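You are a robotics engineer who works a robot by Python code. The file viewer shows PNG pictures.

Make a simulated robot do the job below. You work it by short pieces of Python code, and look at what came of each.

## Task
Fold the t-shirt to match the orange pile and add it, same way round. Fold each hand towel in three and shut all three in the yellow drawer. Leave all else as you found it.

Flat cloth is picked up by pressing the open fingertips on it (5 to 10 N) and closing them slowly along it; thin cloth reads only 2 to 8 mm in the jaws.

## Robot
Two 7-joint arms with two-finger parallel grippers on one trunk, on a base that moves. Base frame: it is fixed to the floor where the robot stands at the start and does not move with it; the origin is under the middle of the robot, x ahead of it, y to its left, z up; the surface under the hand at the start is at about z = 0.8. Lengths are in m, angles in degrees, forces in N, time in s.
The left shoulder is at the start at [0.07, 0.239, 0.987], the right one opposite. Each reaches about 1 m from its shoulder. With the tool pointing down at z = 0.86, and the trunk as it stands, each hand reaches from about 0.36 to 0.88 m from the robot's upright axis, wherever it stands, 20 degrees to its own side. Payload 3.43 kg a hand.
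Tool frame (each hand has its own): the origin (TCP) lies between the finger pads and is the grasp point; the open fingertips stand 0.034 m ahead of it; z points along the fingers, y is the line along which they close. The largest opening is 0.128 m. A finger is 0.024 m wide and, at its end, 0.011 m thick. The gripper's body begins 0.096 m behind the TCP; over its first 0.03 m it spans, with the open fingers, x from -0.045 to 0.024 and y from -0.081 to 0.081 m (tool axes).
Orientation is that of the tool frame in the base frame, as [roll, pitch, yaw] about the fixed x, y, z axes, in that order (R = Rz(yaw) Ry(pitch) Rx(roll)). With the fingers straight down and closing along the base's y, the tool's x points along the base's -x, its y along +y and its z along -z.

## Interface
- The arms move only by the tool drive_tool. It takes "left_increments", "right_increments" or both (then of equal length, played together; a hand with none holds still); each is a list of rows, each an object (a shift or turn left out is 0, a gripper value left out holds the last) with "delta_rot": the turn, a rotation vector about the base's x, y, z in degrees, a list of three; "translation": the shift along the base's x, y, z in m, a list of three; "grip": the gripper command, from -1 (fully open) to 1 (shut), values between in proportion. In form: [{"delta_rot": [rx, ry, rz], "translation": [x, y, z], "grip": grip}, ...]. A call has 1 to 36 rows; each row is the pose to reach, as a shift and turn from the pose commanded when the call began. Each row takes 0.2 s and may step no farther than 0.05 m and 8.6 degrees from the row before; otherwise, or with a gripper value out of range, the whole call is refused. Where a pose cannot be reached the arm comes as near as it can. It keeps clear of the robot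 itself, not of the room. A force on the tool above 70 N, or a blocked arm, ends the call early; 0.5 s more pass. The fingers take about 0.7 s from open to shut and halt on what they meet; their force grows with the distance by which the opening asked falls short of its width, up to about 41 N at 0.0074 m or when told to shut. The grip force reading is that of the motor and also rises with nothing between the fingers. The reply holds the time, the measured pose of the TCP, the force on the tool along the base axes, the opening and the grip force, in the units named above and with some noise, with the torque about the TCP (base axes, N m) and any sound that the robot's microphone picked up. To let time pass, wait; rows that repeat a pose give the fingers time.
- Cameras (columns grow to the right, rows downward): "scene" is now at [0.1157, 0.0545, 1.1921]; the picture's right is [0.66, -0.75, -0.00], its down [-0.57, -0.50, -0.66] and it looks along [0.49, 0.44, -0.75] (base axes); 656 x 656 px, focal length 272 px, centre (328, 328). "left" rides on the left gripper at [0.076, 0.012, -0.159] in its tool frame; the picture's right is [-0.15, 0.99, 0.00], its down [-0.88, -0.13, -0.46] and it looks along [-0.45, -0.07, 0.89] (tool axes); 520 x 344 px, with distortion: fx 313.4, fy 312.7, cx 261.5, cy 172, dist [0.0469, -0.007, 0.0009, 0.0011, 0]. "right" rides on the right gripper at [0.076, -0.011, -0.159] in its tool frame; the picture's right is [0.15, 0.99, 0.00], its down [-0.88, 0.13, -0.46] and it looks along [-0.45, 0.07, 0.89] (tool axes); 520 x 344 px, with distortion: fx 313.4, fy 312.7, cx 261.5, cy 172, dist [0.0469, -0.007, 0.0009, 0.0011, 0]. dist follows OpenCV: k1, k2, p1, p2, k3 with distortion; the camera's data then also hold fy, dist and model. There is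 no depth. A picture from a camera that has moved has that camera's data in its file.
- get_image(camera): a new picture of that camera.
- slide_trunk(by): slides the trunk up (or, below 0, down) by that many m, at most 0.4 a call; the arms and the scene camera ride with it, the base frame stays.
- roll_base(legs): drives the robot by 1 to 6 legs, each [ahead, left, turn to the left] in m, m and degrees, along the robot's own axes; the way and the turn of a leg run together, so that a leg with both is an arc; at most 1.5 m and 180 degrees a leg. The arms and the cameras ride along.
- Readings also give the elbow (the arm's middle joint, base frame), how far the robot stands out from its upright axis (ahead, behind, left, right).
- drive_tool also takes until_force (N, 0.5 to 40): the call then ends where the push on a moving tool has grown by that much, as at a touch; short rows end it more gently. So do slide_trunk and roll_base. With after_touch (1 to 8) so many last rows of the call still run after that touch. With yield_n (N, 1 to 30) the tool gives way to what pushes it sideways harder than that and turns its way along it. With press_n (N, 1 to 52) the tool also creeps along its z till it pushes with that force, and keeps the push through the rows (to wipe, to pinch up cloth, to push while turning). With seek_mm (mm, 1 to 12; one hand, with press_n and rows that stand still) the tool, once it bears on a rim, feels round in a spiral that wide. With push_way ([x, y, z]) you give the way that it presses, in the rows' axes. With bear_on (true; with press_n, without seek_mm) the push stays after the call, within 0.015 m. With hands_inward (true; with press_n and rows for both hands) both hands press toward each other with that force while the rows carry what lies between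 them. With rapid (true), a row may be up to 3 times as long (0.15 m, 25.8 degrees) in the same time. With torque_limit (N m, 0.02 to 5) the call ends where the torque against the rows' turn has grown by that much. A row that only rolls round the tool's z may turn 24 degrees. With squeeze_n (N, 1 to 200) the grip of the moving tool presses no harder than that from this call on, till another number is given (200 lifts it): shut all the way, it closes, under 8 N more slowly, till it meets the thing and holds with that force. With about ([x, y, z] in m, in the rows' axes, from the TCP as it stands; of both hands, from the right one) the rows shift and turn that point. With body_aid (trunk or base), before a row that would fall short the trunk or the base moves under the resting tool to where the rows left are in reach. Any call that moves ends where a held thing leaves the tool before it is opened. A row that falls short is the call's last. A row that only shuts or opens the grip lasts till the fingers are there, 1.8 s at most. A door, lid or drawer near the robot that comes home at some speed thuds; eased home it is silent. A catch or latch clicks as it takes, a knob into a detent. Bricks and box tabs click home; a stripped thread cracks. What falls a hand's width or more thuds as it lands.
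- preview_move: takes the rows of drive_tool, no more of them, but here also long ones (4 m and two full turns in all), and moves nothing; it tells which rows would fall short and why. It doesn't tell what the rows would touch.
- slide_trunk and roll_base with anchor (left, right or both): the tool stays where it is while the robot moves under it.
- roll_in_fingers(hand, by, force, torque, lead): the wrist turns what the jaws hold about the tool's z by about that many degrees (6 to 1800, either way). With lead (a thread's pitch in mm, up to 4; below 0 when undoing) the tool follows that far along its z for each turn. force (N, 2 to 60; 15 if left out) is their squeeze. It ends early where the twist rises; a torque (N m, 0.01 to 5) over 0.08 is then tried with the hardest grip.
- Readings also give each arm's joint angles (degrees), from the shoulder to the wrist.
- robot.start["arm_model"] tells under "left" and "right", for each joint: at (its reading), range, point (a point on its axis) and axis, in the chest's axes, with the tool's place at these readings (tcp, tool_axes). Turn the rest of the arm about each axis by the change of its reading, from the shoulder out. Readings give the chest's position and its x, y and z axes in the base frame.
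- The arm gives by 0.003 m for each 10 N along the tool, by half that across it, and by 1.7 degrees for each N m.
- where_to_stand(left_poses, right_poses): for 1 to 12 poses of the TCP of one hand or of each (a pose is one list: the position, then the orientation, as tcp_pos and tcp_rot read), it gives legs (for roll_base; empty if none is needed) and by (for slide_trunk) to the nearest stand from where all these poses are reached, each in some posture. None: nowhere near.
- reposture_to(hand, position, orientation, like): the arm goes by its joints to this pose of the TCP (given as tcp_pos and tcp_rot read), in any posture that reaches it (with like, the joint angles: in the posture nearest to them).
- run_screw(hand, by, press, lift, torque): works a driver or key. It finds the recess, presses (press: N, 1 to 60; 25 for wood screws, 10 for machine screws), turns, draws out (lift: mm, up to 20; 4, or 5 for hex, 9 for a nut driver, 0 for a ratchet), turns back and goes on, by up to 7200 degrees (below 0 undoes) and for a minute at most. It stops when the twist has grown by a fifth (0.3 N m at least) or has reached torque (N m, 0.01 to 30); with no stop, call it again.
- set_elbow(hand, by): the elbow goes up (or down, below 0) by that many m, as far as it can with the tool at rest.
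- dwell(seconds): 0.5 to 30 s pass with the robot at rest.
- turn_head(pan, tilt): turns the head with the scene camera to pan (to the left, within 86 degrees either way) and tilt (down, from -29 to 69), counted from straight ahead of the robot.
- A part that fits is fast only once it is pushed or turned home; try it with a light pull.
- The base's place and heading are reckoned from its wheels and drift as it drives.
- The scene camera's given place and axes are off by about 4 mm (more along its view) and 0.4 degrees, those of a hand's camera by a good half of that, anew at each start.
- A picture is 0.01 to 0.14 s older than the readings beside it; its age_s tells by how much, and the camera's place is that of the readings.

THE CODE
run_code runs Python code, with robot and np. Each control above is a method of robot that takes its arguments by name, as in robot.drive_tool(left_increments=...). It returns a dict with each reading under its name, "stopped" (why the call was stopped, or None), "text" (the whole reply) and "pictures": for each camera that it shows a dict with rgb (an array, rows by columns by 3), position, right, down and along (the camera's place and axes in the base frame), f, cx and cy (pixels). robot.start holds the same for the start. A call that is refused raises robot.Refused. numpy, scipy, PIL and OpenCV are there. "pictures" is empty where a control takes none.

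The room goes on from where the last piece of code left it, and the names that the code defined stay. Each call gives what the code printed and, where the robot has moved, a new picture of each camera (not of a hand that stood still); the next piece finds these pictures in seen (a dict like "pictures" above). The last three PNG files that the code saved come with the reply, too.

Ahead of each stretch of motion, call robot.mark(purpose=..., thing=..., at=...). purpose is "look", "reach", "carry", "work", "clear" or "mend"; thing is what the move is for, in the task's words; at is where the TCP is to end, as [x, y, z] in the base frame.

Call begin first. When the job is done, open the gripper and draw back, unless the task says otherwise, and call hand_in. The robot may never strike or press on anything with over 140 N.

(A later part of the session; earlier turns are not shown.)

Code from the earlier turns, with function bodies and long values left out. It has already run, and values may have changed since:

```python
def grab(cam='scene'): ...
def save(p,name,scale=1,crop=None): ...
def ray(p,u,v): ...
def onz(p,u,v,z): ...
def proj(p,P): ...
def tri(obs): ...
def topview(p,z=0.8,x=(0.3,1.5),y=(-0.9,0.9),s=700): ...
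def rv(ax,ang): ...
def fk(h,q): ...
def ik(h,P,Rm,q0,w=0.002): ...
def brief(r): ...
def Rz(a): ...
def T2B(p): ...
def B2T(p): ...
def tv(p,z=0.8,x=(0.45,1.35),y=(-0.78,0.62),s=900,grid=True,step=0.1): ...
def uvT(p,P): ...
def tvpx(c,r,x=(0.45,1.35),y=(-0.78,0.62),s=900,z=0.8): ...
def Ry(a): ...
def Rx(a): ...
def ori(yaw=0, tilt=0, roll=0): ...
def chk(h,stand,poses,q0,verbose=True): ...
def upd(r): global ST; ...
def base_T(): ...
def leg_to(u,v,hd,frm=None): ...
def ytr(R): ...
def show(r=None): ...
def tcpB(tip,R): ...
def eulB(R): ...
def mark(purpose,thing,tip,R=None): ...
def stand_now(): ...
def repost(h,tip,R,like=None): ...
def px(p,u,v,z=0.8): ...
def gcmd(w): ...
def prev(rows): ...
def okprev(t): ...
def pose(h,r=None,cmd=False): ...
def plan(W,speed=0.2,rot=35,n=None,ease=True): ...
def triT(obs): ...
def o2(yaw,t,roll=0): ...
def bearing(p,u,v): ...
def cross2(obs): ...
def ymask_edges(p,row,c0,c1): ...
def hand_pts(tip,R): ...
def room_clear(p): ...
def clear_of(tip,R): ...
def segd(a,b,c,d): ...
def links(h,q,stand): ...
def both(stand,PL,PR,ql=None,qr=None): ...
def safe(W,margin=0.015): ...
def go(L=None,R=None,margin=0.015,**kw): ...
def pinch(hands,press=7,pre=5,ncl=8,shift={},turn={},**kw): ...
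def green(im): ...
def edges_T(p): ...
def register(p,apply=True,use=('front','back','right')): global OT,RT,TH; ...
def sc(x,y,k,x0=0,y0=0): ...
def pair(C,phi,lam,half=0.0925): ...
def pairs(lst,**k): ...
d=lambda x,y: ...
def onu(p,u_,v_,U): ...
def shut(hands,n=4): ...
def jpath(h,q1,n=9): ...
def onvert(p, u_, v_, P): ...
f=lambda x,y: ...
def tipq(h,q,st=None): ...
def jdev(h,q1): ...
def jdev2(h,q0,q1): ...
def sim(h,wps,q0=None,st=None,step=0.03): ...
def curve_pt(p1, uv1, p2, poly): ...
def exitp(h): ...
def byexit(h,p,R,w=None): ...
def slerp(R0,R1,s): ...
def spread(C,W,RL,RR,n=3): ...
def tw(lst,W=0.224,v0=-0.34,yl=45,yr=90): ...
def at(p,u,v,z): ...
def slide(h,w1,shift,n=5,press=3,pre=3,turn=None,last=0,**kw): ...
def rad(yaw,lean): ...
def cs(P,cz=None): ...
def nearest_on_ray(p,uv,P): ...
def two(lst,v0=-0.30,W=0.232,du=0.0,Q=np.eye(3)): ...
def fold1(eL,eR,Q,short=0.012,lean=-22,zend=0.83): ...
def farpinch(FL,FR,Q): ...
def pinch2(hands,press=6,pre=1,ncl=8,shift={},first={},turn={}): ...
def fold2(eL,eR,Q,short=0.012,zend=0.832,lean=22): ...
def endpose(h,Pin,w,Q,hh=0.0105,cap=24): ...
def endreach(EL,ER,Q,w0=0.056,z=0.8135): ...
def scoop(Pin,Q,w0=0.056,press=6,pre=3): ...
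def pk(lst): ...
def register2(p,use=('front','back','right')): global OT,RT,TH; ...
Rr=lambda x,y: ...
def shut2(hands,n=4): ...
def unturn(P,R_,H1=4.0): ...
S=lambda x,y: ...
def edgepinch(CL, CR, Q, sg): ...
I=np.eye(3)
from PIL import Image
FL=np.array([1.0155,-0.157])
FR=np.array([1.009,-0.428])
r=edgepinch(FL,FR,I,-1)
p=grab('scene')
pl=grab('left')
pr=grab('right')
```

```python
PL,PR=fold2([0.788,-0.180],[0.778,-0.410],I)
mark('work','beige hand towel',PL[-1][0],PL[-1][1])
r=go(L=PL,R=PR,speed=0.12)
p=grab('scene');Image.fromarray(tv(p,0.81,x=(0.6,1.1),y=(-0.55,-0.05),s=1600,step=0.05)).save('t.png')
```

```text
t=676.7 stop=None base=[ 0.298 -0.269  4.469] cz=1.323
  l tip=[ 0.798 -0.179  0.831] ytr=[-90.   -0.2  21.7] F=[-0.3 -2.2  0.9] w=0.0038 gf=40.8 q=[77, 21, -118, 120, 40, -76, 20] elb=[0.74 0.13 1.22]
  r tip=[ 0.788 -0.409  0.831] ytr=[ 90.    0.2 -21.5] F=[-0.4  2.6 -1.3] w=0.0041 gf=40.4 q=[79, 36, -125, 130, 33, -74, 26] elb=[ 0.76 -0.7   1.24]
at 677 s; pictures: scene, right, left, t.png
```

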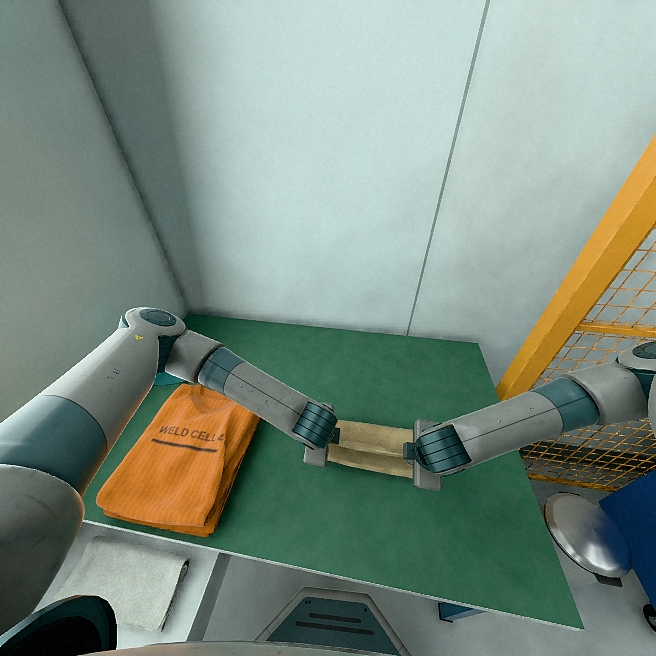

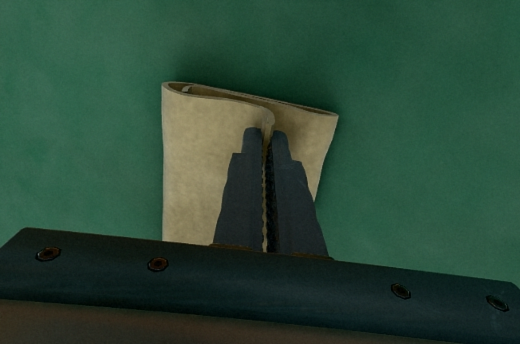

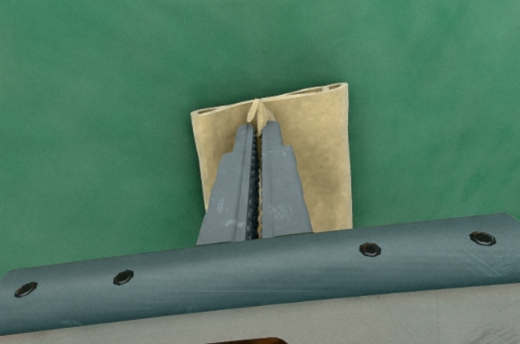

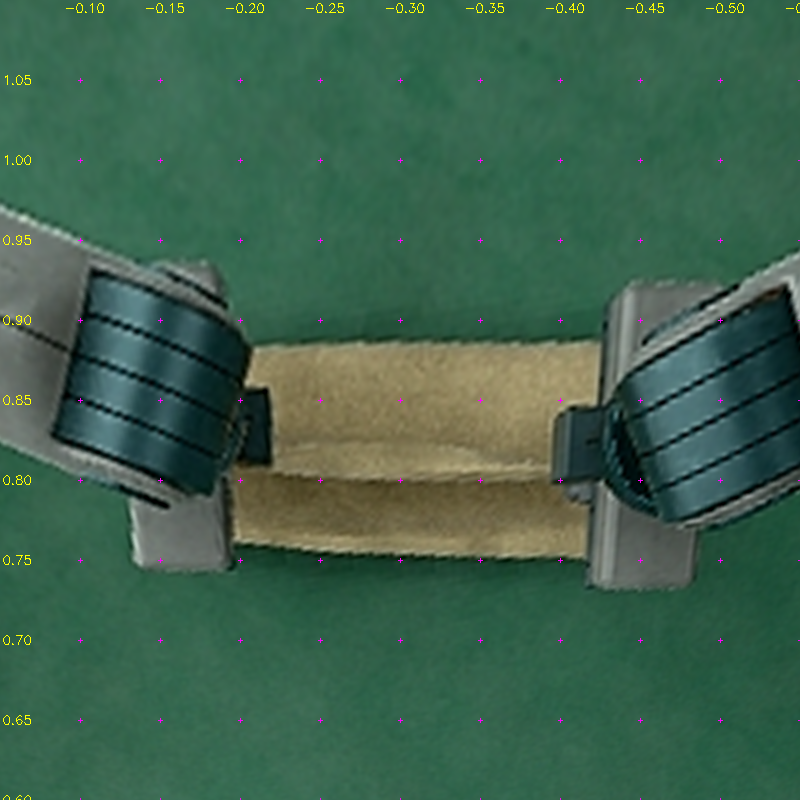

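```python
pl=grab('left');pr=grab('right')
print('L',px(pl,191,112,0.806),px(pl,347,83,0.811),px(pl,328,87,0.811))
print('R',px(pr,339,115,0.806),px(pr,162,83,0.811),px(pr,184,88,0.811))
save(pl,'l.png',4,(180,60,370,170));save(pr,'r.png',4,(150,60,350,170))
```

```text
L [ 0.7616 -0.1549  0.806 ] [ 0.879  -0.1602  0.811 ] [ 0.8626 -0.1596  0.811 ]
R [ 0.7454 -0.4334  0.806 ] [ 0.8806 -0.4261  0.811 ] [ 0.861  -0.4266  0.811 ]
at 677 s; pictures: l.png, r.png
```

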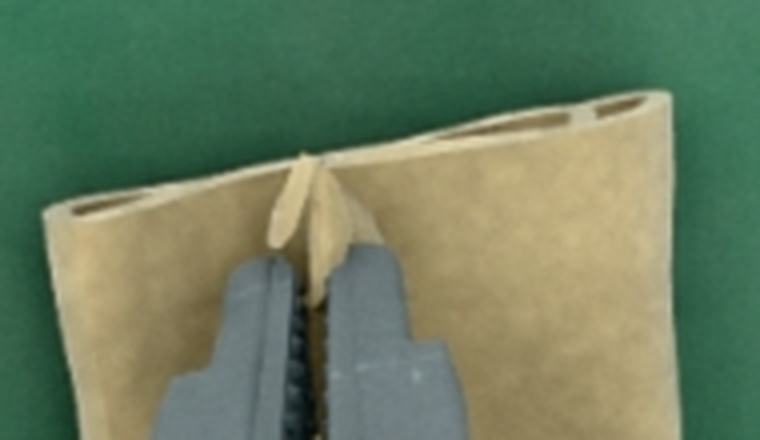

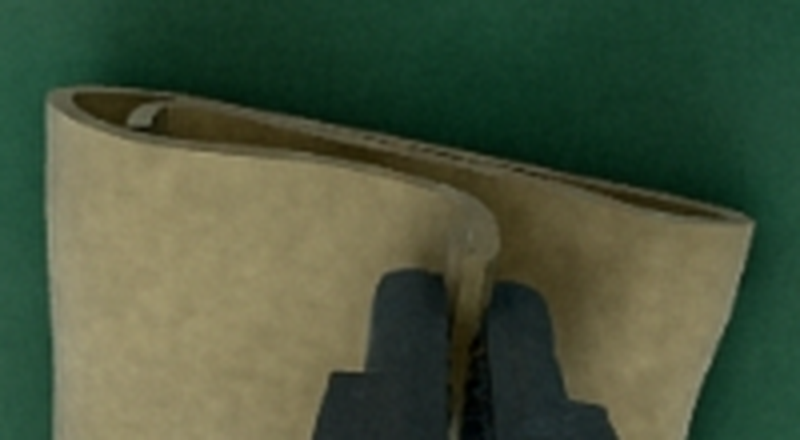

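```python
RL=o2(-90,22);RR=o2(90,22)
r=go(L=[([0.795,-0.180,0.826],RL,None)],R=[([0.784,-0.409,0.826],RR,None)],speed=0.04,quiet=True)
EL=np.array([0.821,-0.158]);ER=np.array([0.815,-0.432])
tL=[EL[0],EL[1]-0.022,0.875];tR=[ER[0],ER[1]+0.022,0.875]
mark('reach','beige hand towel',tL,o2(0,0,-9))
r=go(L=[([0.792,-0.180,0.826],RL,0.028),([0.752,-0.180,0.828],RL,0.028),([0.745,-0.178,0.875],o2(-75,14),0.035),(tL,o2(0,0,-9),0.056)],
     R=[([0.781,-0.409,0.826],RR,0.028),([0.741,-0.409,0.828],RR,0.028),([0.735,-0.411,0.875],o2(75,14),0.035),(tR,o2(0,0,9),0.056)],speed=0.12,rot=45)
p=grab('scene');Image.fromarray(tv(p,0.812,x=(0.6,1.1),y=(-0.55,-0.05),s=1600,step=0.05)).save('t.png')
```

```text
t=682.6 stop=None base=[ 0.298 -0.269  4.469] cz=1.324
  l tip=[ 0.821 -0.18   0.875] ytr=[ 0.1  0.2 -8.8] F=[-0.4 -0.   0.7] w=0.0557 gf=0.1 q=[68, 28, -89, 107, 70, -78, 75] elb=[0.7  0.18 1.18]
  r tip=[ 0.814 -0.411  0.875] ytr=[-0.1 -0.1  8.7] F=[-0.8 -0.2 -0.4] w=0.0551 gf=0.1 q=[73, 46, -98, 117, 72, -69, 78] elb=[ 0.71 -0.77  1.23]
at 683 s; pictures: scene, right, left, t.png
```

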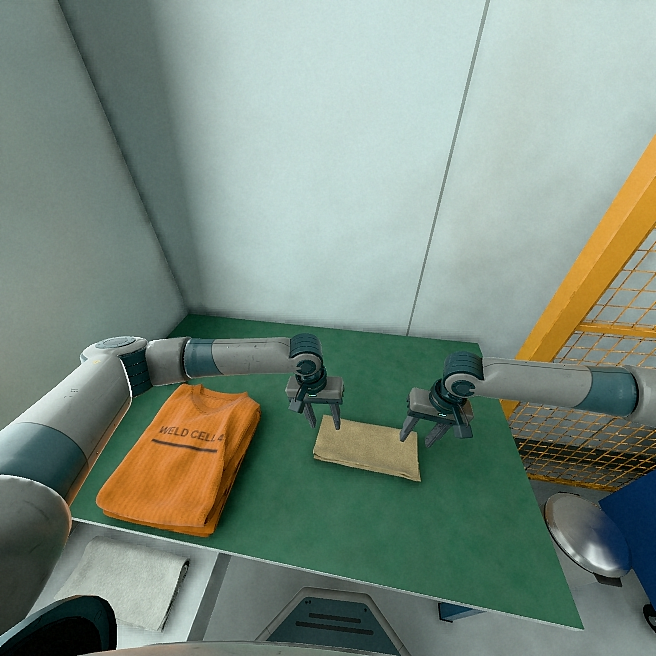

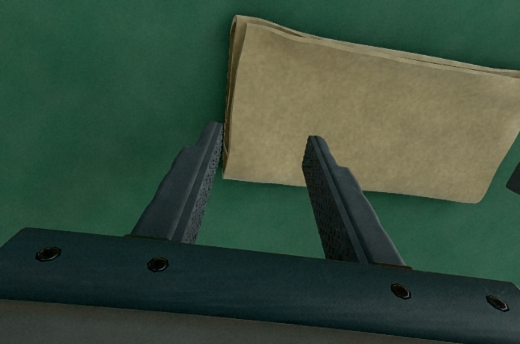

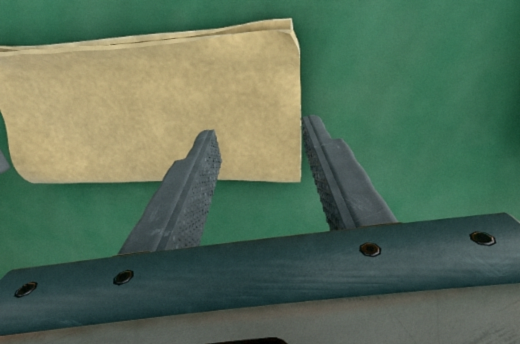

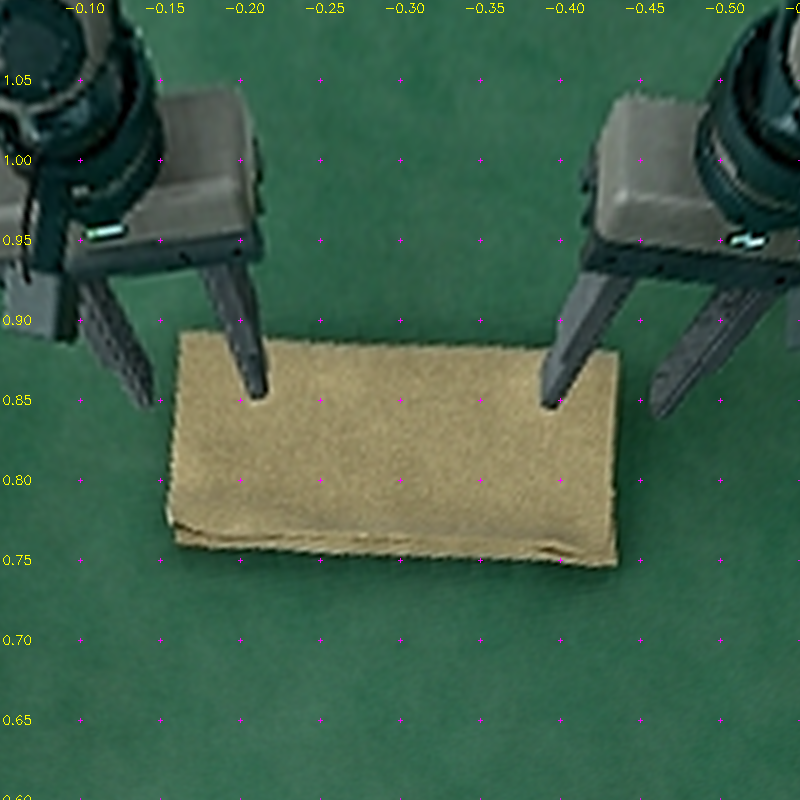

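```python
pl=grab('left');pr=grab('right')
a=px(pl,291,19,0.807);b=px(pl,301,181,0.812);c=px(pl,299,50,0.812);print('L',a,b,c)
a2=px(pr,236,15,0.807);b2=px(pr,223,178,0.812);print('R',a2,b2,px(pr,231,30,0.807))
```

```text
L [ 0.7533 -0.1585  0.807 ] [ 0.8866 -0.1622  0.812 ] [ 0.7744 -0.1542  0.812 ]
R [ 0.743  -0.4309  0.807 ] [ 0.8766 -0.4289  0.812 ] [ 0.7533 -0.4336  0.807 ]
at 683 s; pictures: none, as the robot has not moved
```

```python
EL=np.array([0.824,-0.159]);ER=np.array([0.812,-0.432]);Q=Rz(np.radians(-2.5))
mark('reach','beige hand towel',[EL[0],EL[1]-0.022,0.81],o2(0,0,-9))
Pin=endreach(EL,ER,Q)
r=scoop(Pin,Q);print(r['stopped'])
```

```text
t=684.5 stop=None base=[ 0.298 -0.269  4.469] cz=1.324
  l tip=[ 0.823 -0.181  0.809] ytr=[-2.5 -0.1 -8.7] F=[0.4 0.2 1.1] w=0.0557 gf=0.0 q=[64, 27, -92, 101, 67, -73, 69] elb=[0.69 0.16 1.15]
  r tip=[ 0.814 -0.409  0.809] ytr=[-2.2  0.1  8.9] F=[-1.  -0.7  0.8] w=0.0551 gf=0.0 q=[68, 44, -101, 112, 66, -64, 79] elb=[ 0.71 -0.75  1.19]
t=687.9 stop=None base=[ 0.298 -0.269  4.469] cz=1.324
  l tip=[ 0.823 -0.202  0.811] ytr=[ -2.7   0.1 -23.8] F=[-0.1  4.2  6.4] w=0.0110 gf=41.0 q=[58, 32, -87, 100, 73, -61, 59] elb=[0.66 0.2  1.12]
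  r tip=[ 0.816 -0.388  0.812] ytr=[-1.9  0.8 24.1] F=[ 0.4 -3.1  7.1] w=0.0113 gf=39.9 q=[63, 49, -97, 110, 70, -48, 69] elb=[ 0.68 -0.79  1.18]
None
at 688 s; pictures: scene, right, left
```

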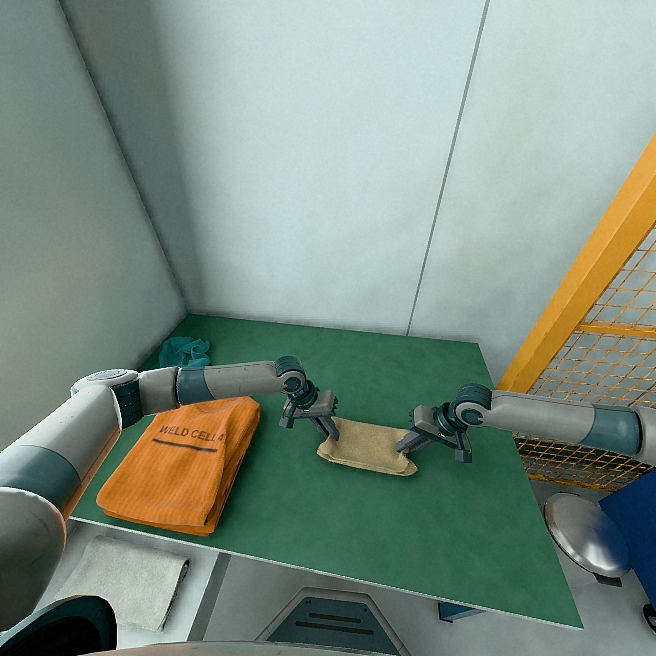

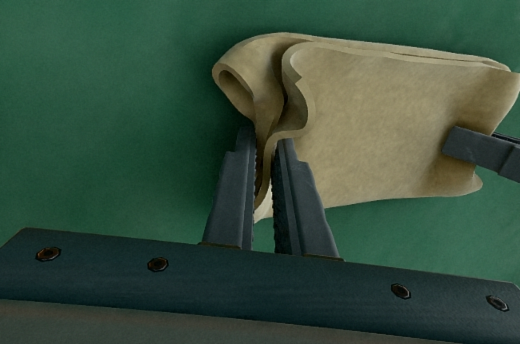

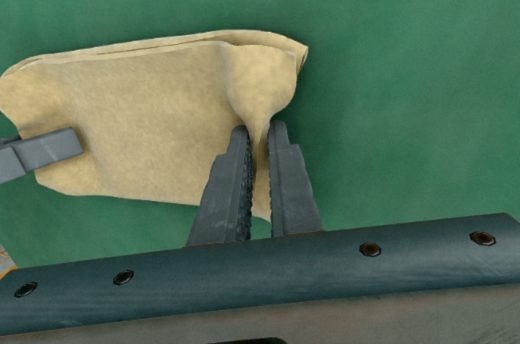

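```python
C=(pose('left')[0]+pose('right')[0])/2
PL,PR=pk([([C[0],C[1],0.86],-2.3,0.184,24),([0.84,-0.29,0.99],-2.3,0.172,24)])
mark('carry','beige hand towel',PL[-1][0],PL[-1][1])
r=go(L=PL,R=PR,speed=0.12)
p=grab('scene');save(p,'s.png',4,(270,310,490,490))
```

```text
t=691.0 stop=None base=[ 0.298 -0.269  4.469] cz=1.324
  l tip=[ 0.843 -0.204  0.99 ] ytr=[ -2.   -0.3 -24. ] F=[-0.1  0.  -0.2] w=0.0104 gf=39.1 q=[72, 33, -80, 108, 86, -73, 66] elb=[0.69 0.21 1.22]
  r tip=[ 0.835 -0.376  0.989] ytr=[-2.3 -0.4 23.9] F=[-0.3 -0.4 -2.1] w=0.0107 gf=37.3 q=[78, 52, -89, 119, 87, -63, 73] elb=[ 0.7  -0.8   1.27]
at 691 s; pictures: scene, right, left, s.png
```

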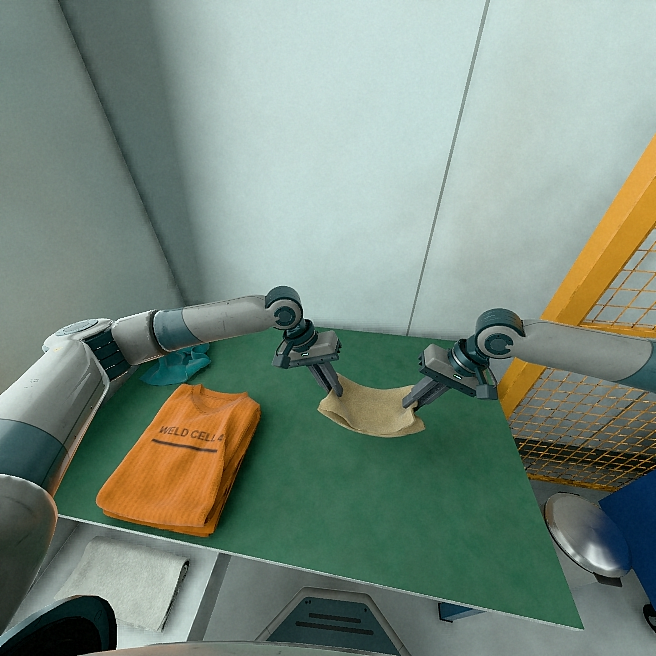

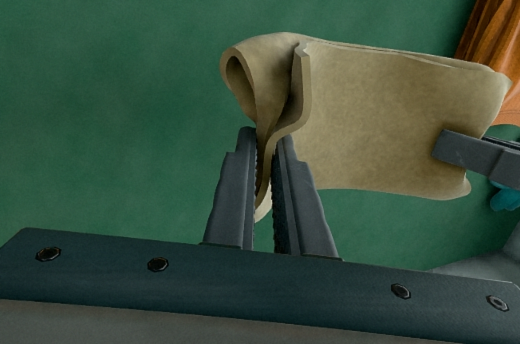

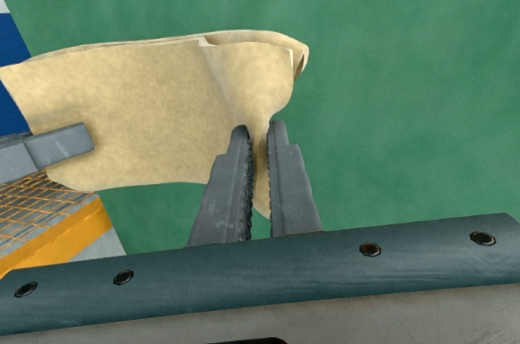

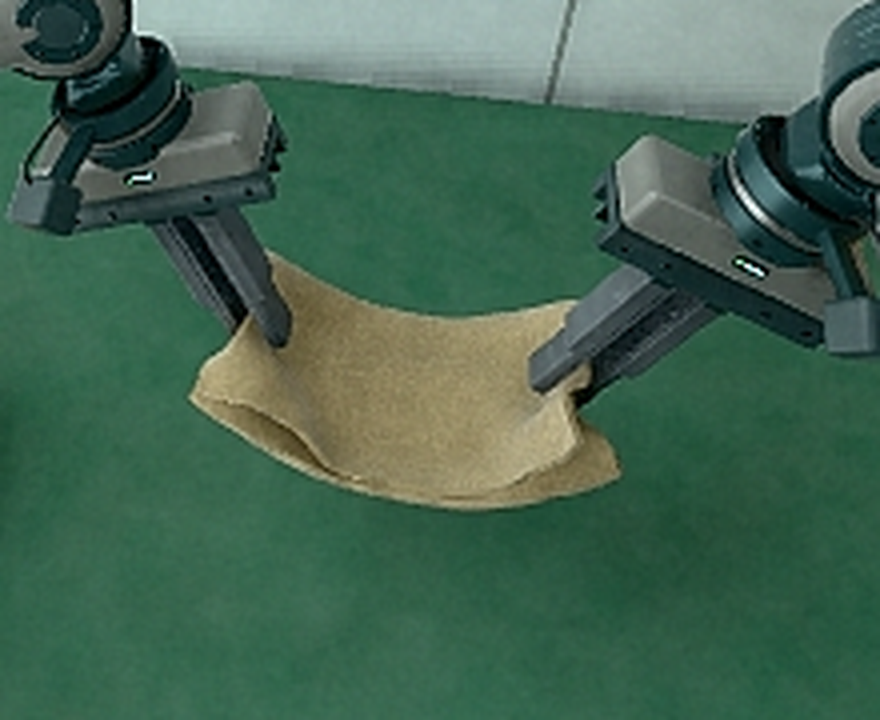

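```python
mark('carry','beige hand towel',[0.30,0.34,0.675],o2(0,0,-13))
r=upd(robot.roll_base(legs=[[0,0,51]]));show();print(r['stopped'])
p=grab('scene');register2(p);show()
Image.fromarray(tv(p,0.66,x=(0.1,0.7),y=(-0.05,0.55),s=1400,step=0.05)).save('t.png')
```

```text
t=694.0 stop=None base=[ 0.299 -0.27  57.169] cz=1.324
  l tip=[0.576 0.203 0.99 ] ytr=[ 50.5  -0.2 -24.2] F=[ 0.4  0.3 -0.3] w=0.0101 gf=37.3 q=[72, 33, -80, 108, 86, -73, 66] elb=[0.16 0.33 1.22]
  r tip=[0.709 0.093 0.989] ytr=[49.8 -0.7 24.1] F=[-0.5  0.  -1.5] w=0.0104 gf=35.6 q=[78, 52, -89, 119, 87, -63, 73] elb=[ 0.96 -0.27  1.27]
None
register {'front': 45, 'back': 63, 'right': 0} du,dv -0.0071 0.0000 dth -2.41 res 0.0021
register {'front': 46, 'back': 65, 'right': 0} du,dv -0.0002 0.0000 dth -0.02 res 0.0015
t=694.0 stop=None base=[ 0.292 -0.27  54.746] cz=1.324
  l tip=[0.589 0.191 0.99 ] ytr=[ 48.   -0.2 -24.2] F=[ 0.4  0.3 -0.3] w=0.0101 gf=37.3 q=[72, 33, -80, 108, 86, -73, 66] elb=[0.18 0.34 1.22]
  r tip=[0.716 0.075 0.989] ytr=[47.4 -0.7 24.1] F=[-0.5  0.  -1.5] w=0.0104 gf=35.6 q=[78, 52, -89, 119, 87, -63, 73] elb=[ 0.95 -0.3   1.27]
at 695 s; pictures: scene, right, left, t.png
```

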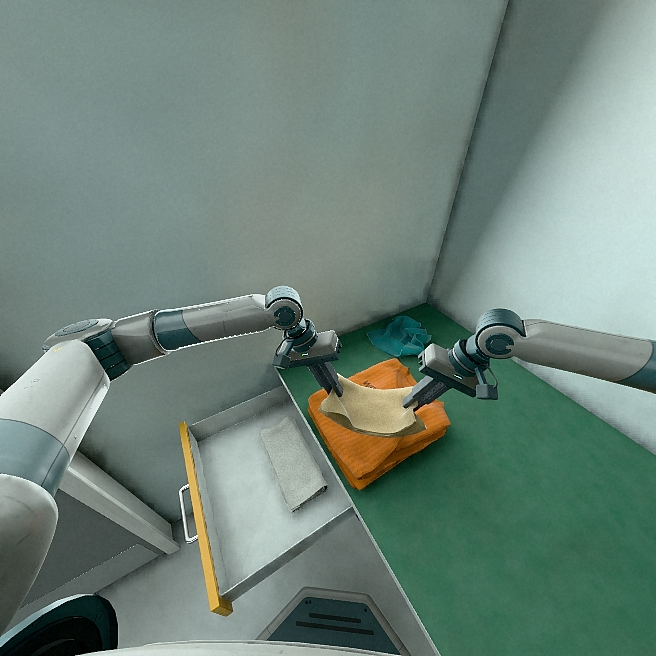

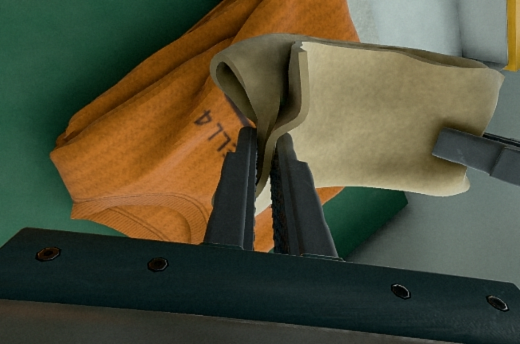

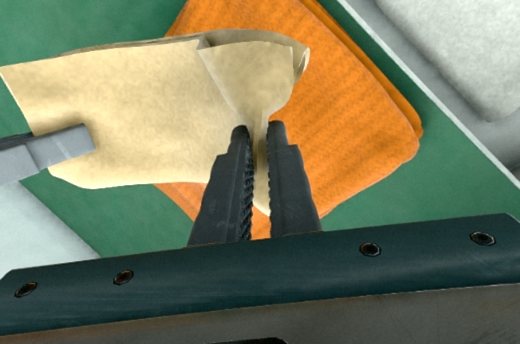

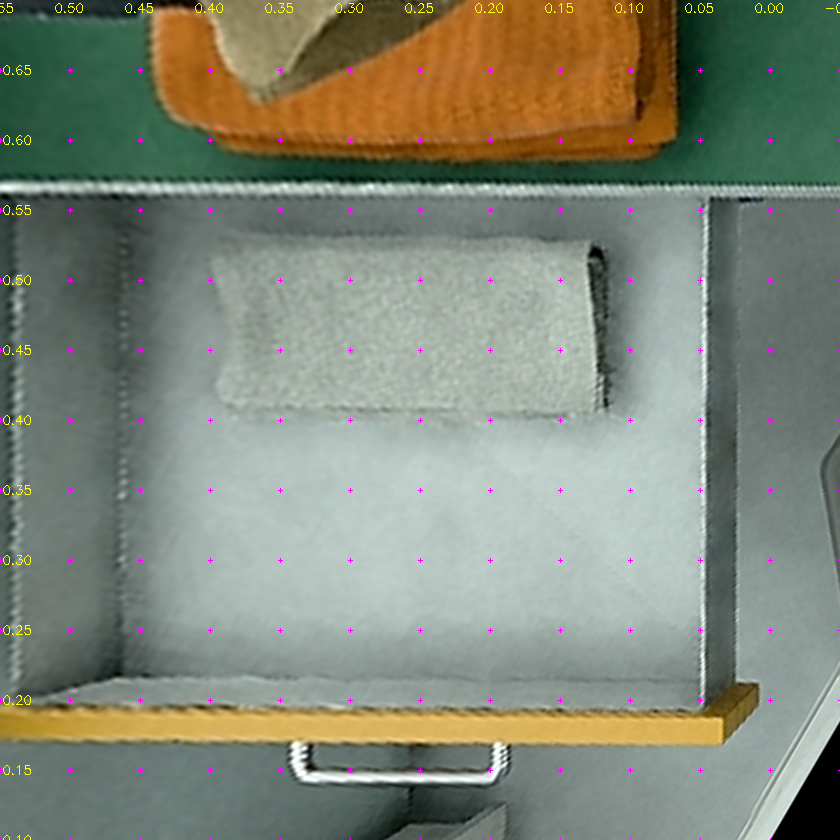

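```python
U=0.31
PL,PR=pk([([0.52,0.21,0.99],26,0.172,24),([U+0.03,0.245,0.93],4,0.172,22),([U,0.25,0.82],0,0.172,19),([U,0.25,0.715],0,0.176,15),([U,0.25,0.671],0,0.194,13)])
PL2,PR2=pk([([U,0.25,0.673],0,0.205,11,0.025),([U,0.25,0.675],0,0.24,6,0.056),([U,0.25,0.72],0,0.25,5,0.056),([U,0.24,0.88],0,0.24,8,0.056)])
sim('left',PL+PL2);sim('right',PR+PR2)
print(prev(plan({'left':PL+PL2,'right':PR+PR2},speed=0.25)) if True else '')
```

```text
l [0.48 0.29 0.99] [ 72  43 -77  97 100 -83  22] err 0.000 elb [0.1  0.34 1.23] max v 0.34
   l [0.33 0.33 0.93] [ 67  55 -79  96  98 -88 -12] err 0.000 elb [0.01 0.32 1.23] max v 0.34
   l [0.31 0.34 0.82] [ 59  53 -83  91  90 -79 -20] err 0.000 elb [0.01 0.31 1.19] max v 0.32
   l [0.31 0.34 0.72] [ 52  48 -86  82  83 -68 -23] err 0.000 elb [0.04 0.3  1.14] max v 0.31
   l [0.31 0.35 0.67] [ 50  45 -86  75  81 -64 -25] err 0.000 elb [0.05 0.29 1.12] max v 0.29
   l [0.31 0.35 0.67] [ 50  45 -87  77  78 -64 -23] err 0.000 elb [0.05 0.29 1.12] max v 0.29
   l [0.31 0.37 0.68] [ 50  46 -88  79  73 -62 -19] err 0.000 elb [0.04 0.29 1.12] max v 0.29
   l [0.31 0.38 0.72] [ 53  49 -87  86  72 -65 -16] err 0.000 elb [0.03 0.3  1.15] max v 0.30
   l [0.31 0.36 0.88] [ 65  57 -83 102  82 -81 -11] err 0.000 elb [-0.01  0.31  1.22] max v 0.31
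   r [0.56 0.13 0.99] [ 75  29 -89 127  62 -74 128] err 0.000 elb [ 0.89 -0.15  1.23] max v -0.15
   r [0.35 0.16 0.93] [ 64  -6 -94 115  44 -95 168] err 0.000 elb [ 0.68 -0.    1.14] max v -0.00
   r [0.31 0.16 0.82] [  55  -10 -102  101   37  -88  169] err 0.000 elb [ 0.64 -0.02  1.08] max v -0.00
   r [0.31 0.16 0.72] [  49  -11 -107   86   35  -77  163] err 0.000 elb [ 0.61 -0.04  1.05] max v -0.02
   r [0.31 0.15 0.67] [  46  -11 -109   80   35  -73  161] err 0.000 elb [ 0.6  -0.05  1.03] max v -0.05
   r [0.31 0.15 0.67] [  46  -11 -108   80   38  -74  160] err 0.000 elb [ 0.6  -0.05  1.03] max v -0.05
   r [0.31 0.13 0.68] [  46  -12 -107   79   43  -76  158] err 0.000 elb [ 0.6  -0.05  1.03] max v -0.05
   r [0.31 0.12 0.72] [  49  -11 -105   86   46  -82  160] err 0.000 elb [ 0.61 -0.04  1.05] max v -0.04
   r [0.31 0.12 0.88] [ 59 -11 -95 106  53 -98 170] err 0.000 elb [0.64 0.   1.11] max v 0.00
every row is in reach
at 699 s; pictures: scene
```

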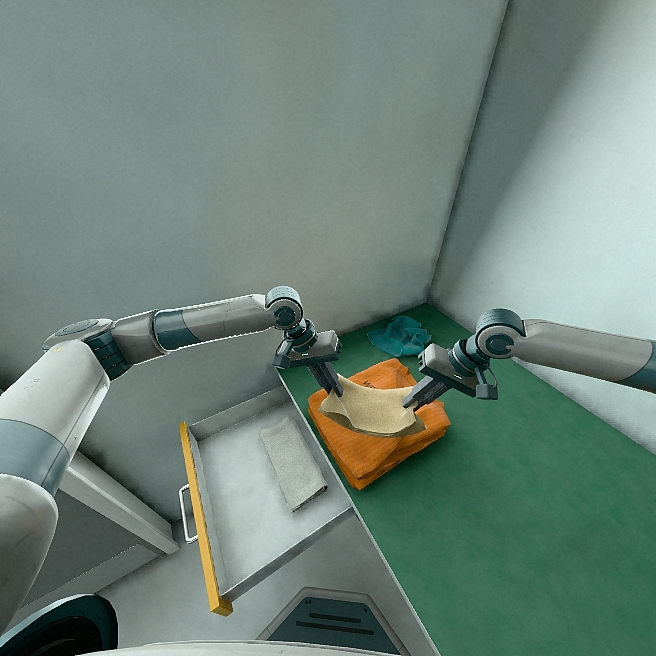

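```python
mark('carry','beige hand towel',PL[-1][0],PL[-1][1])
r=go(L=PL,R=PR,speed=0.16)
p=grab('scene');Image.fromarray(tv(p,0.665,x=(0.1,0.7),y=(-0.05,0.55),s=1400,step=0.05)).save('t.png')
```

```text
t=706.4 stop=None base=[ 0.292 -0.27  54.746] cz=1.325
  l tip=[0.309 0.346 0.672] ytr=[ -0.3   0.2 -13.4] F=[ 0.3 -2.5  3.2] w=0.0099 gf=37.5 q=[49, 46, -86, 77, 80, -65, -24] elb=[0.05 0.29 1.12]
  r tip=[0.309 0.154 0.672] ytr=[-0.1 -0.1 13.5] F=[-1.1  2.7  1.9] w=0.0101 gf=35.5 q=[33, -8, -93, 81, 22, -81, 148] elb=[ 0.58 -0.11  0.97]
at 706 s; pictures: scene, right, left, t.png
```

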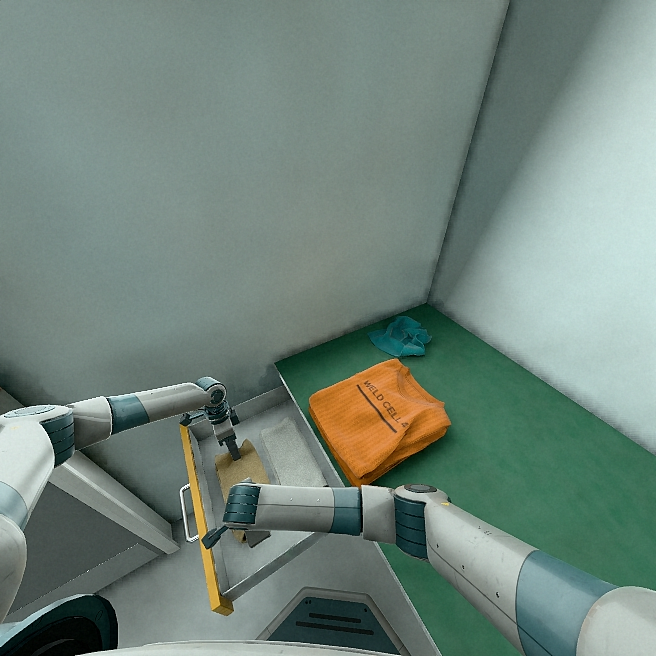

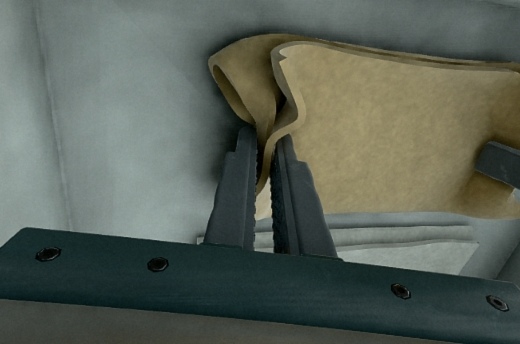

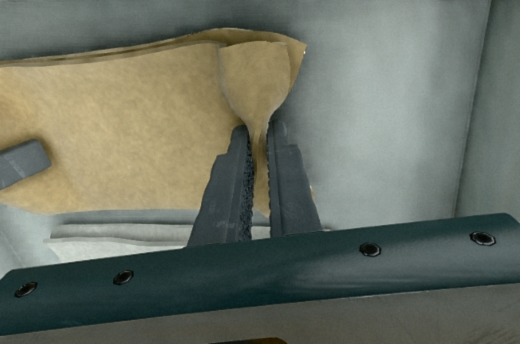

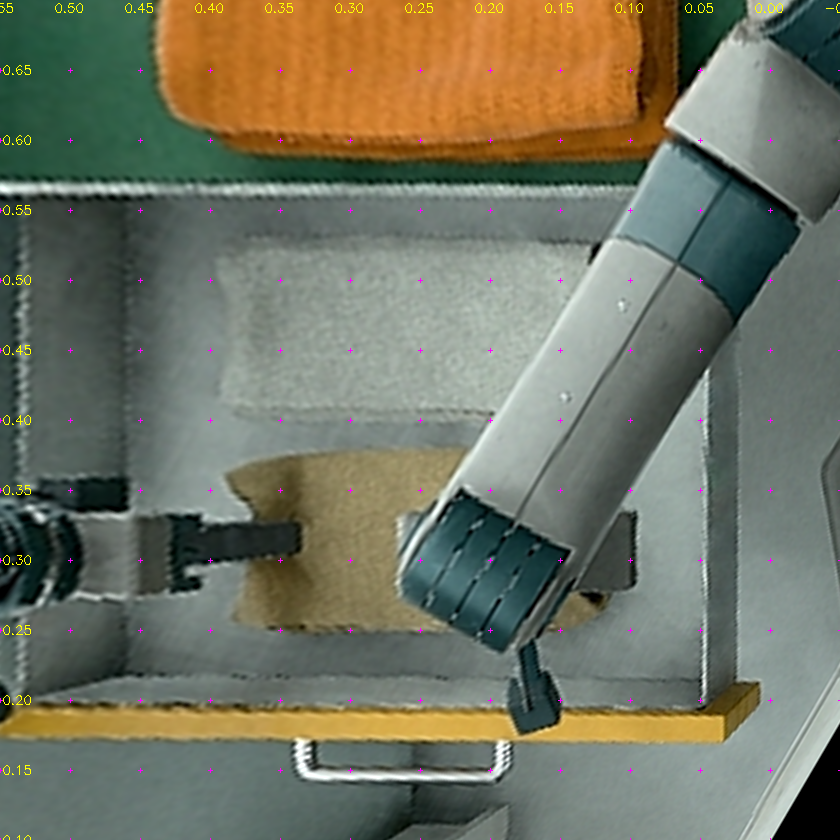

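```python
PL2,PR2=pk([([U,0.25,0.673],0,0.205,11,0.025),([U,0.25,0.675],0,0.24,6,0.056),([U,0.25,0.72],0,0.25,5,0.056)])
PL2.append(([0.36,0.35,0.93],o2(10,0,-6),0.056));PR2.append(([0.39,0.11,0.93],o2(14,0,6),0.056))
mark('clear','beige hand towel',PL2[-1][0],PL2[-1][1])
r=go(L=PL2,R=PR2,speed=0.14)
p=grab('scene');p55=p;Image.fromarray(tv(p,0.665,x=(0.1,0.7),y=(-0.05,0.55),s=1400,step=0.05)).save('t.png')
save(p,'s.png',10,(355,300,445,370))
```

```text
t=711.6 stop=None base=[ 0.292 -0.27  54.746] cz=1.324
  l tip=[0.361 0.351 0.93 ] ytr=[10.2 -0.9 -5.6] F=[ 0.1 -0.1 -0.2] w=0.0563 gf=0.0 q=[69, 53, -80, 106, 82, -87, 8] elb=[0.03 0.33 1.23]
  r tip=[0.391 0.109 0.93 ] ytr=[14.   1.6  5.3] F=[-0.8 -0.1 -0.7] w=0.0557 gf=0.1 q=[61, -2, -87, 116, 60, -105, 153] elb=[ 0.7  -0.02  1.12]
at 712 s; pictures: scene, right, left, t.png, s.png
```

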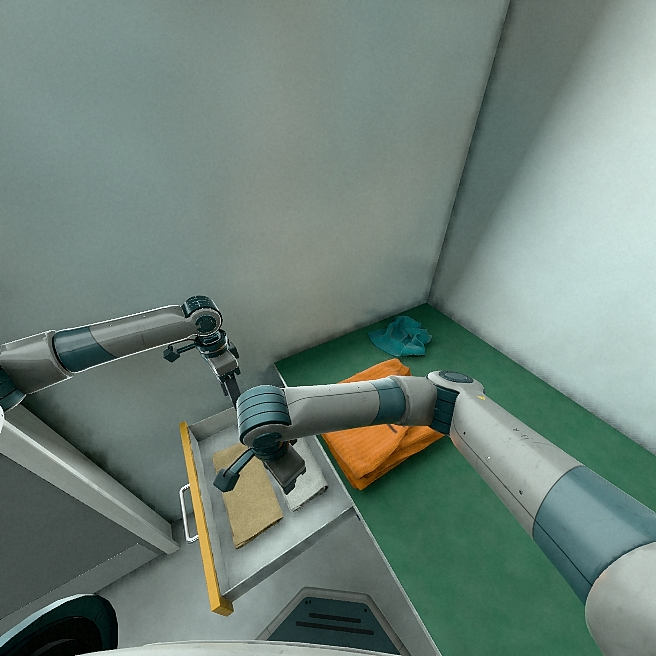

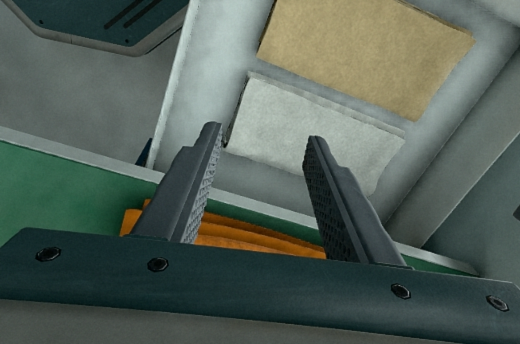

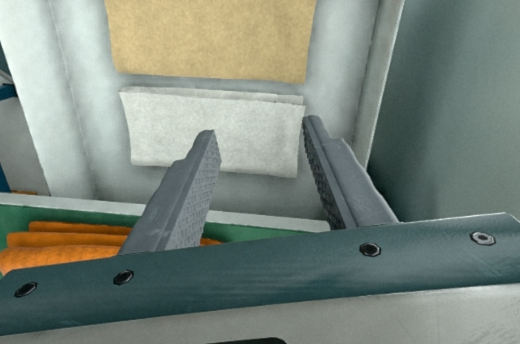

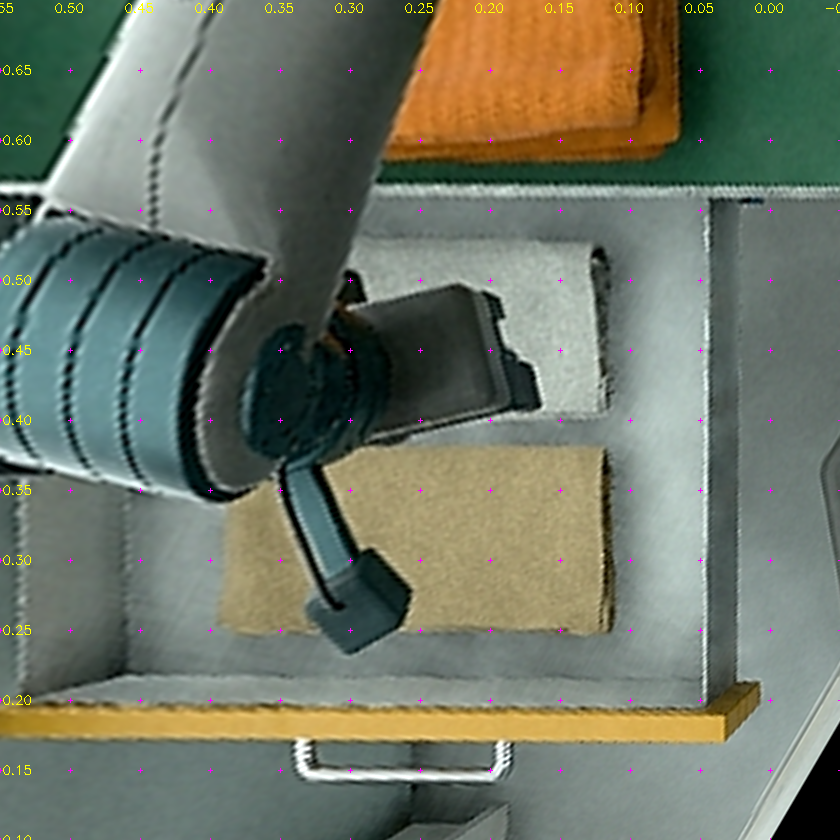

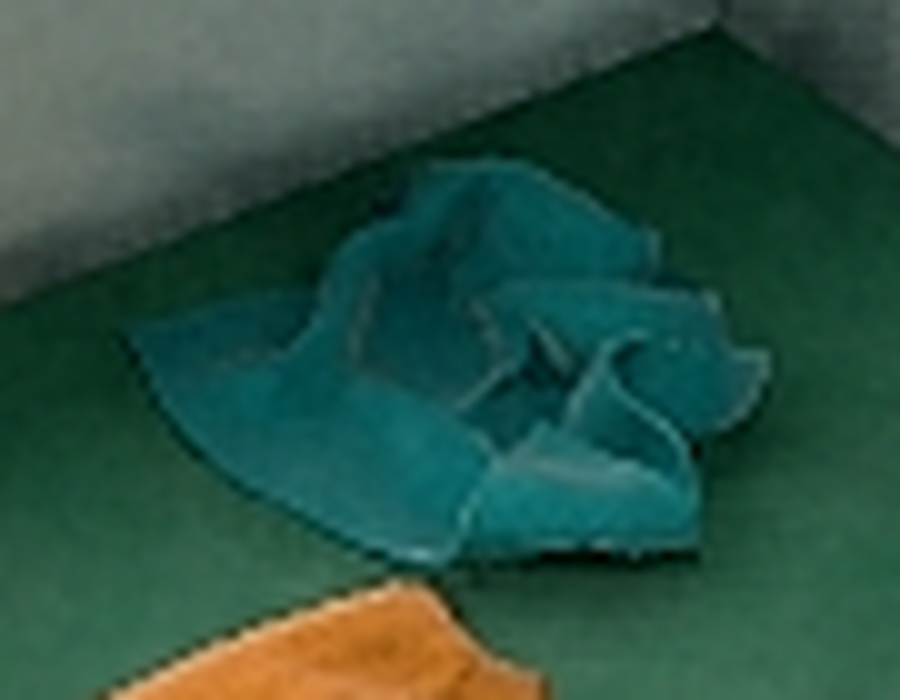

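```python
ps=[grab('scene') for _ in range(8)]
p55=dict(ps[0]);p55['rgb']=np.clip(np.mean([q['rgb'].astype(float) for q in ps],0)*1.0,0,255).astype(np.uint8)
q=dict(p55);q['rgb']=np.clip((p55['rgb']/255.)**0.7*255*1.1,0,255).astype(np.uint8)
save(q,'s.png',11,(360,305,440,365))
Image.fromarray(tv(q,0.803,x=(0.8,1.35),y=(0.15,0.62),s=1600,step=0.05)).save('t.png')
print(px(p55,367.3,333,0.803))
```

```text
[0.9327 0.4967 0.803 ]
at 712 s; pictures: s.png, t.png
```

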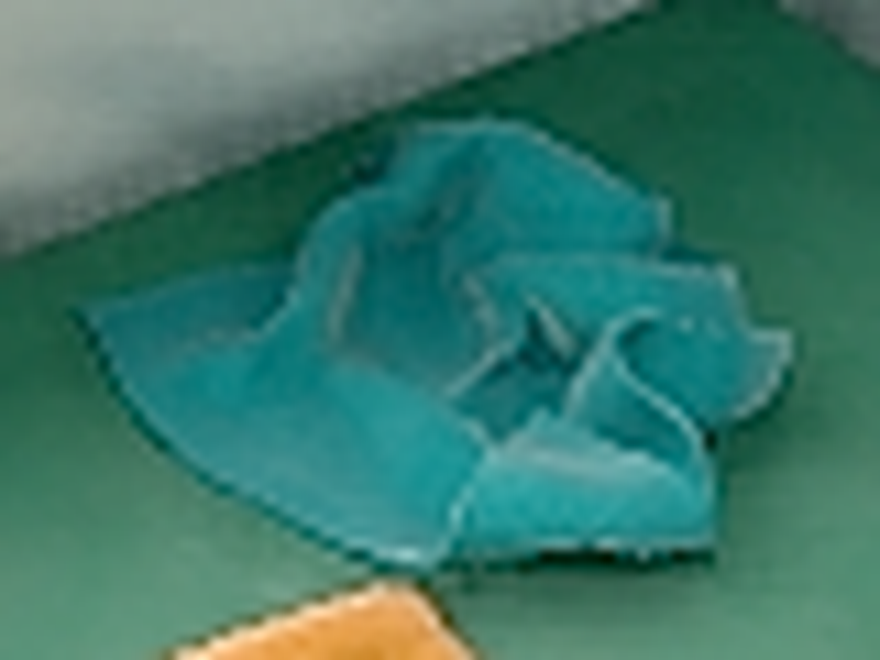

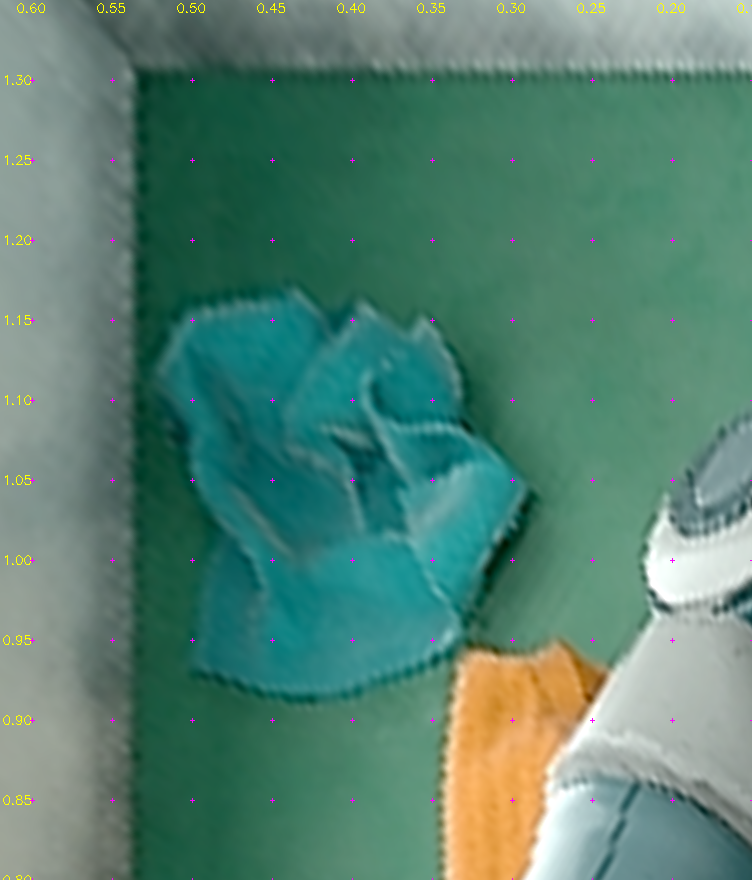

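```python
for yw,t in ((45,15),(45,25),(10,15),(80,15),(-30,15)):
    Rr=Rz(np.radians(50))@Ry(-np.radians(t))@Rz(-np.radians(50))@ori(yw)
    print(yw,t);sim('right',[([0.65,0.12,1.0],ori(30,10)),([0.96,0.22,0.96],ori(45,20)),([1.04,0.30,0.803],Rr)])
```

```text
45 15
   r [0.65 0.12 1.  ] [  75   24  -81  117   69 -103  114] err 0.000 elb [ 0.87 -0.12  1.22] max v -0.02
   r [0.96 0.22 0.96] [ 76  34 -83  78  63 -75  56] err 0.000 elb [ 0.91 -0.18  1.24] max v -0.13
   r [1.04 0.3  0.8 ] [ 69   7 -77  10  73 -51  14] err 0.020 elb [ 0.77 -0.04  1.18] max v -0.03
45 25
   r [0.65 0.12 1.  ] [  75   24  -81  117   69 -103  114] err 0.000 elb [ 0.87 -0.12  1.22] max v -0.02
   r [0.96 0.22 0.96] [ 76  34 -83  78  63 -75  56] err 0.000 elb [ 0.91 -0.18  1.24] max v -0.13
   r [1.04 0.3  0.8 ] [ 67   7 -76  11  70 -45  16] err 0.001 elb [ 0.77 -0.04  1.17] max v -0.04
10 15
   r [0.65 0.12 1.  ] [  75   24  -81  117   69 -103  114] err 0.000 elb [ 0.87 -0.12  1.22] max v -0.02
   r [0.96 0.22 0.96] [ 76  34 -83  78  63 -75  56] err 0.000 elb [ 0.91 -0.18  1.24] max v -0.13
   r [1.04 0.3  0.8 ] [ 69   7 -74  10  70 -52  49] err 0.020 elb [ 0.77 -0.04  1.18] max v -0.03
80 15
   r [0.65 0.12 1.  ] [  75   24  -81  117   69 -103  114] err 0.000 elb [ 0.87 -0.12  1.22] max v -0.02
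   r [0.96 0.22 0.96] [ 76  34 -83  78  63 -75  56] err 0.000 elb [ 0.91 -0.18  1.24] max v -0.13
   r [1.04 0.3  0.8 ] [ 69   7 -79  10  75 -51 -21] err 0.020 elb [ 0.77 -0.04  1.18] max v -0.03
-30 15
   r [0.65 0.12 1.  ] [  75   24  -81  117   69 -103  114] err 0.000 elb [ 0.87 -0.12  1.22] max v -0.02
   r [0.96 0.22 0.96] [ 76  34 -83  78  63 -75  56] err 0.000 elb [ 0.91 -0.18  1.24] max v -0.13
   r [1.04 0.3  0.8 ] [ 68   7 -71  10  67 -52  89] err 0.020 elb [ 0.77 -0.04  1.18] max v -0.03
at 712 s; pictures: none, as the robot has not moved
```

```python
W=[([0.55,0.10,1.0],ori(25,6),None),([0.80,0.14,1.0],ori(38,14),None),([0.985,0.235,0.93],ori(45,24),0.06)]
mark('reach','teal hand towel',[1.04,0.30,0.803],ori(45,28))
r=go(R=W,speed=0.22)
pr=grab('right');q=dict(pr);q['rgb']=np.clip((pr['rgb']/255.)**0.7*255*1.05,0,255).astype(np.uint8);save(q,'r.png',2.4)
```

```text
t=716.2 stop=None base=[ 0.292 -0.27  54.746] cz=1.324
  l tip=[0.361 0.351 0.93 ] ytr=[10.2 -1.  -5.5] F=[0.1 0.1 0.3] w=0.0563 gf=0.2 q=[69, 53, -80, 107, 82, -87, 8] elb=[0.02 0.33 1.23]
  r tip=[0.986 0.234 0.93 ] ytr=[45.  23.7  0. ] F=[-1.7 -0.1 -1.5] w=0.0589 gf=0.1 q=[78, 34, -91, 76, 61, -66, 58] elb=[ 0.91 -0.18  1.24]
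at 716 s; pictures: scene, right, r.png
```

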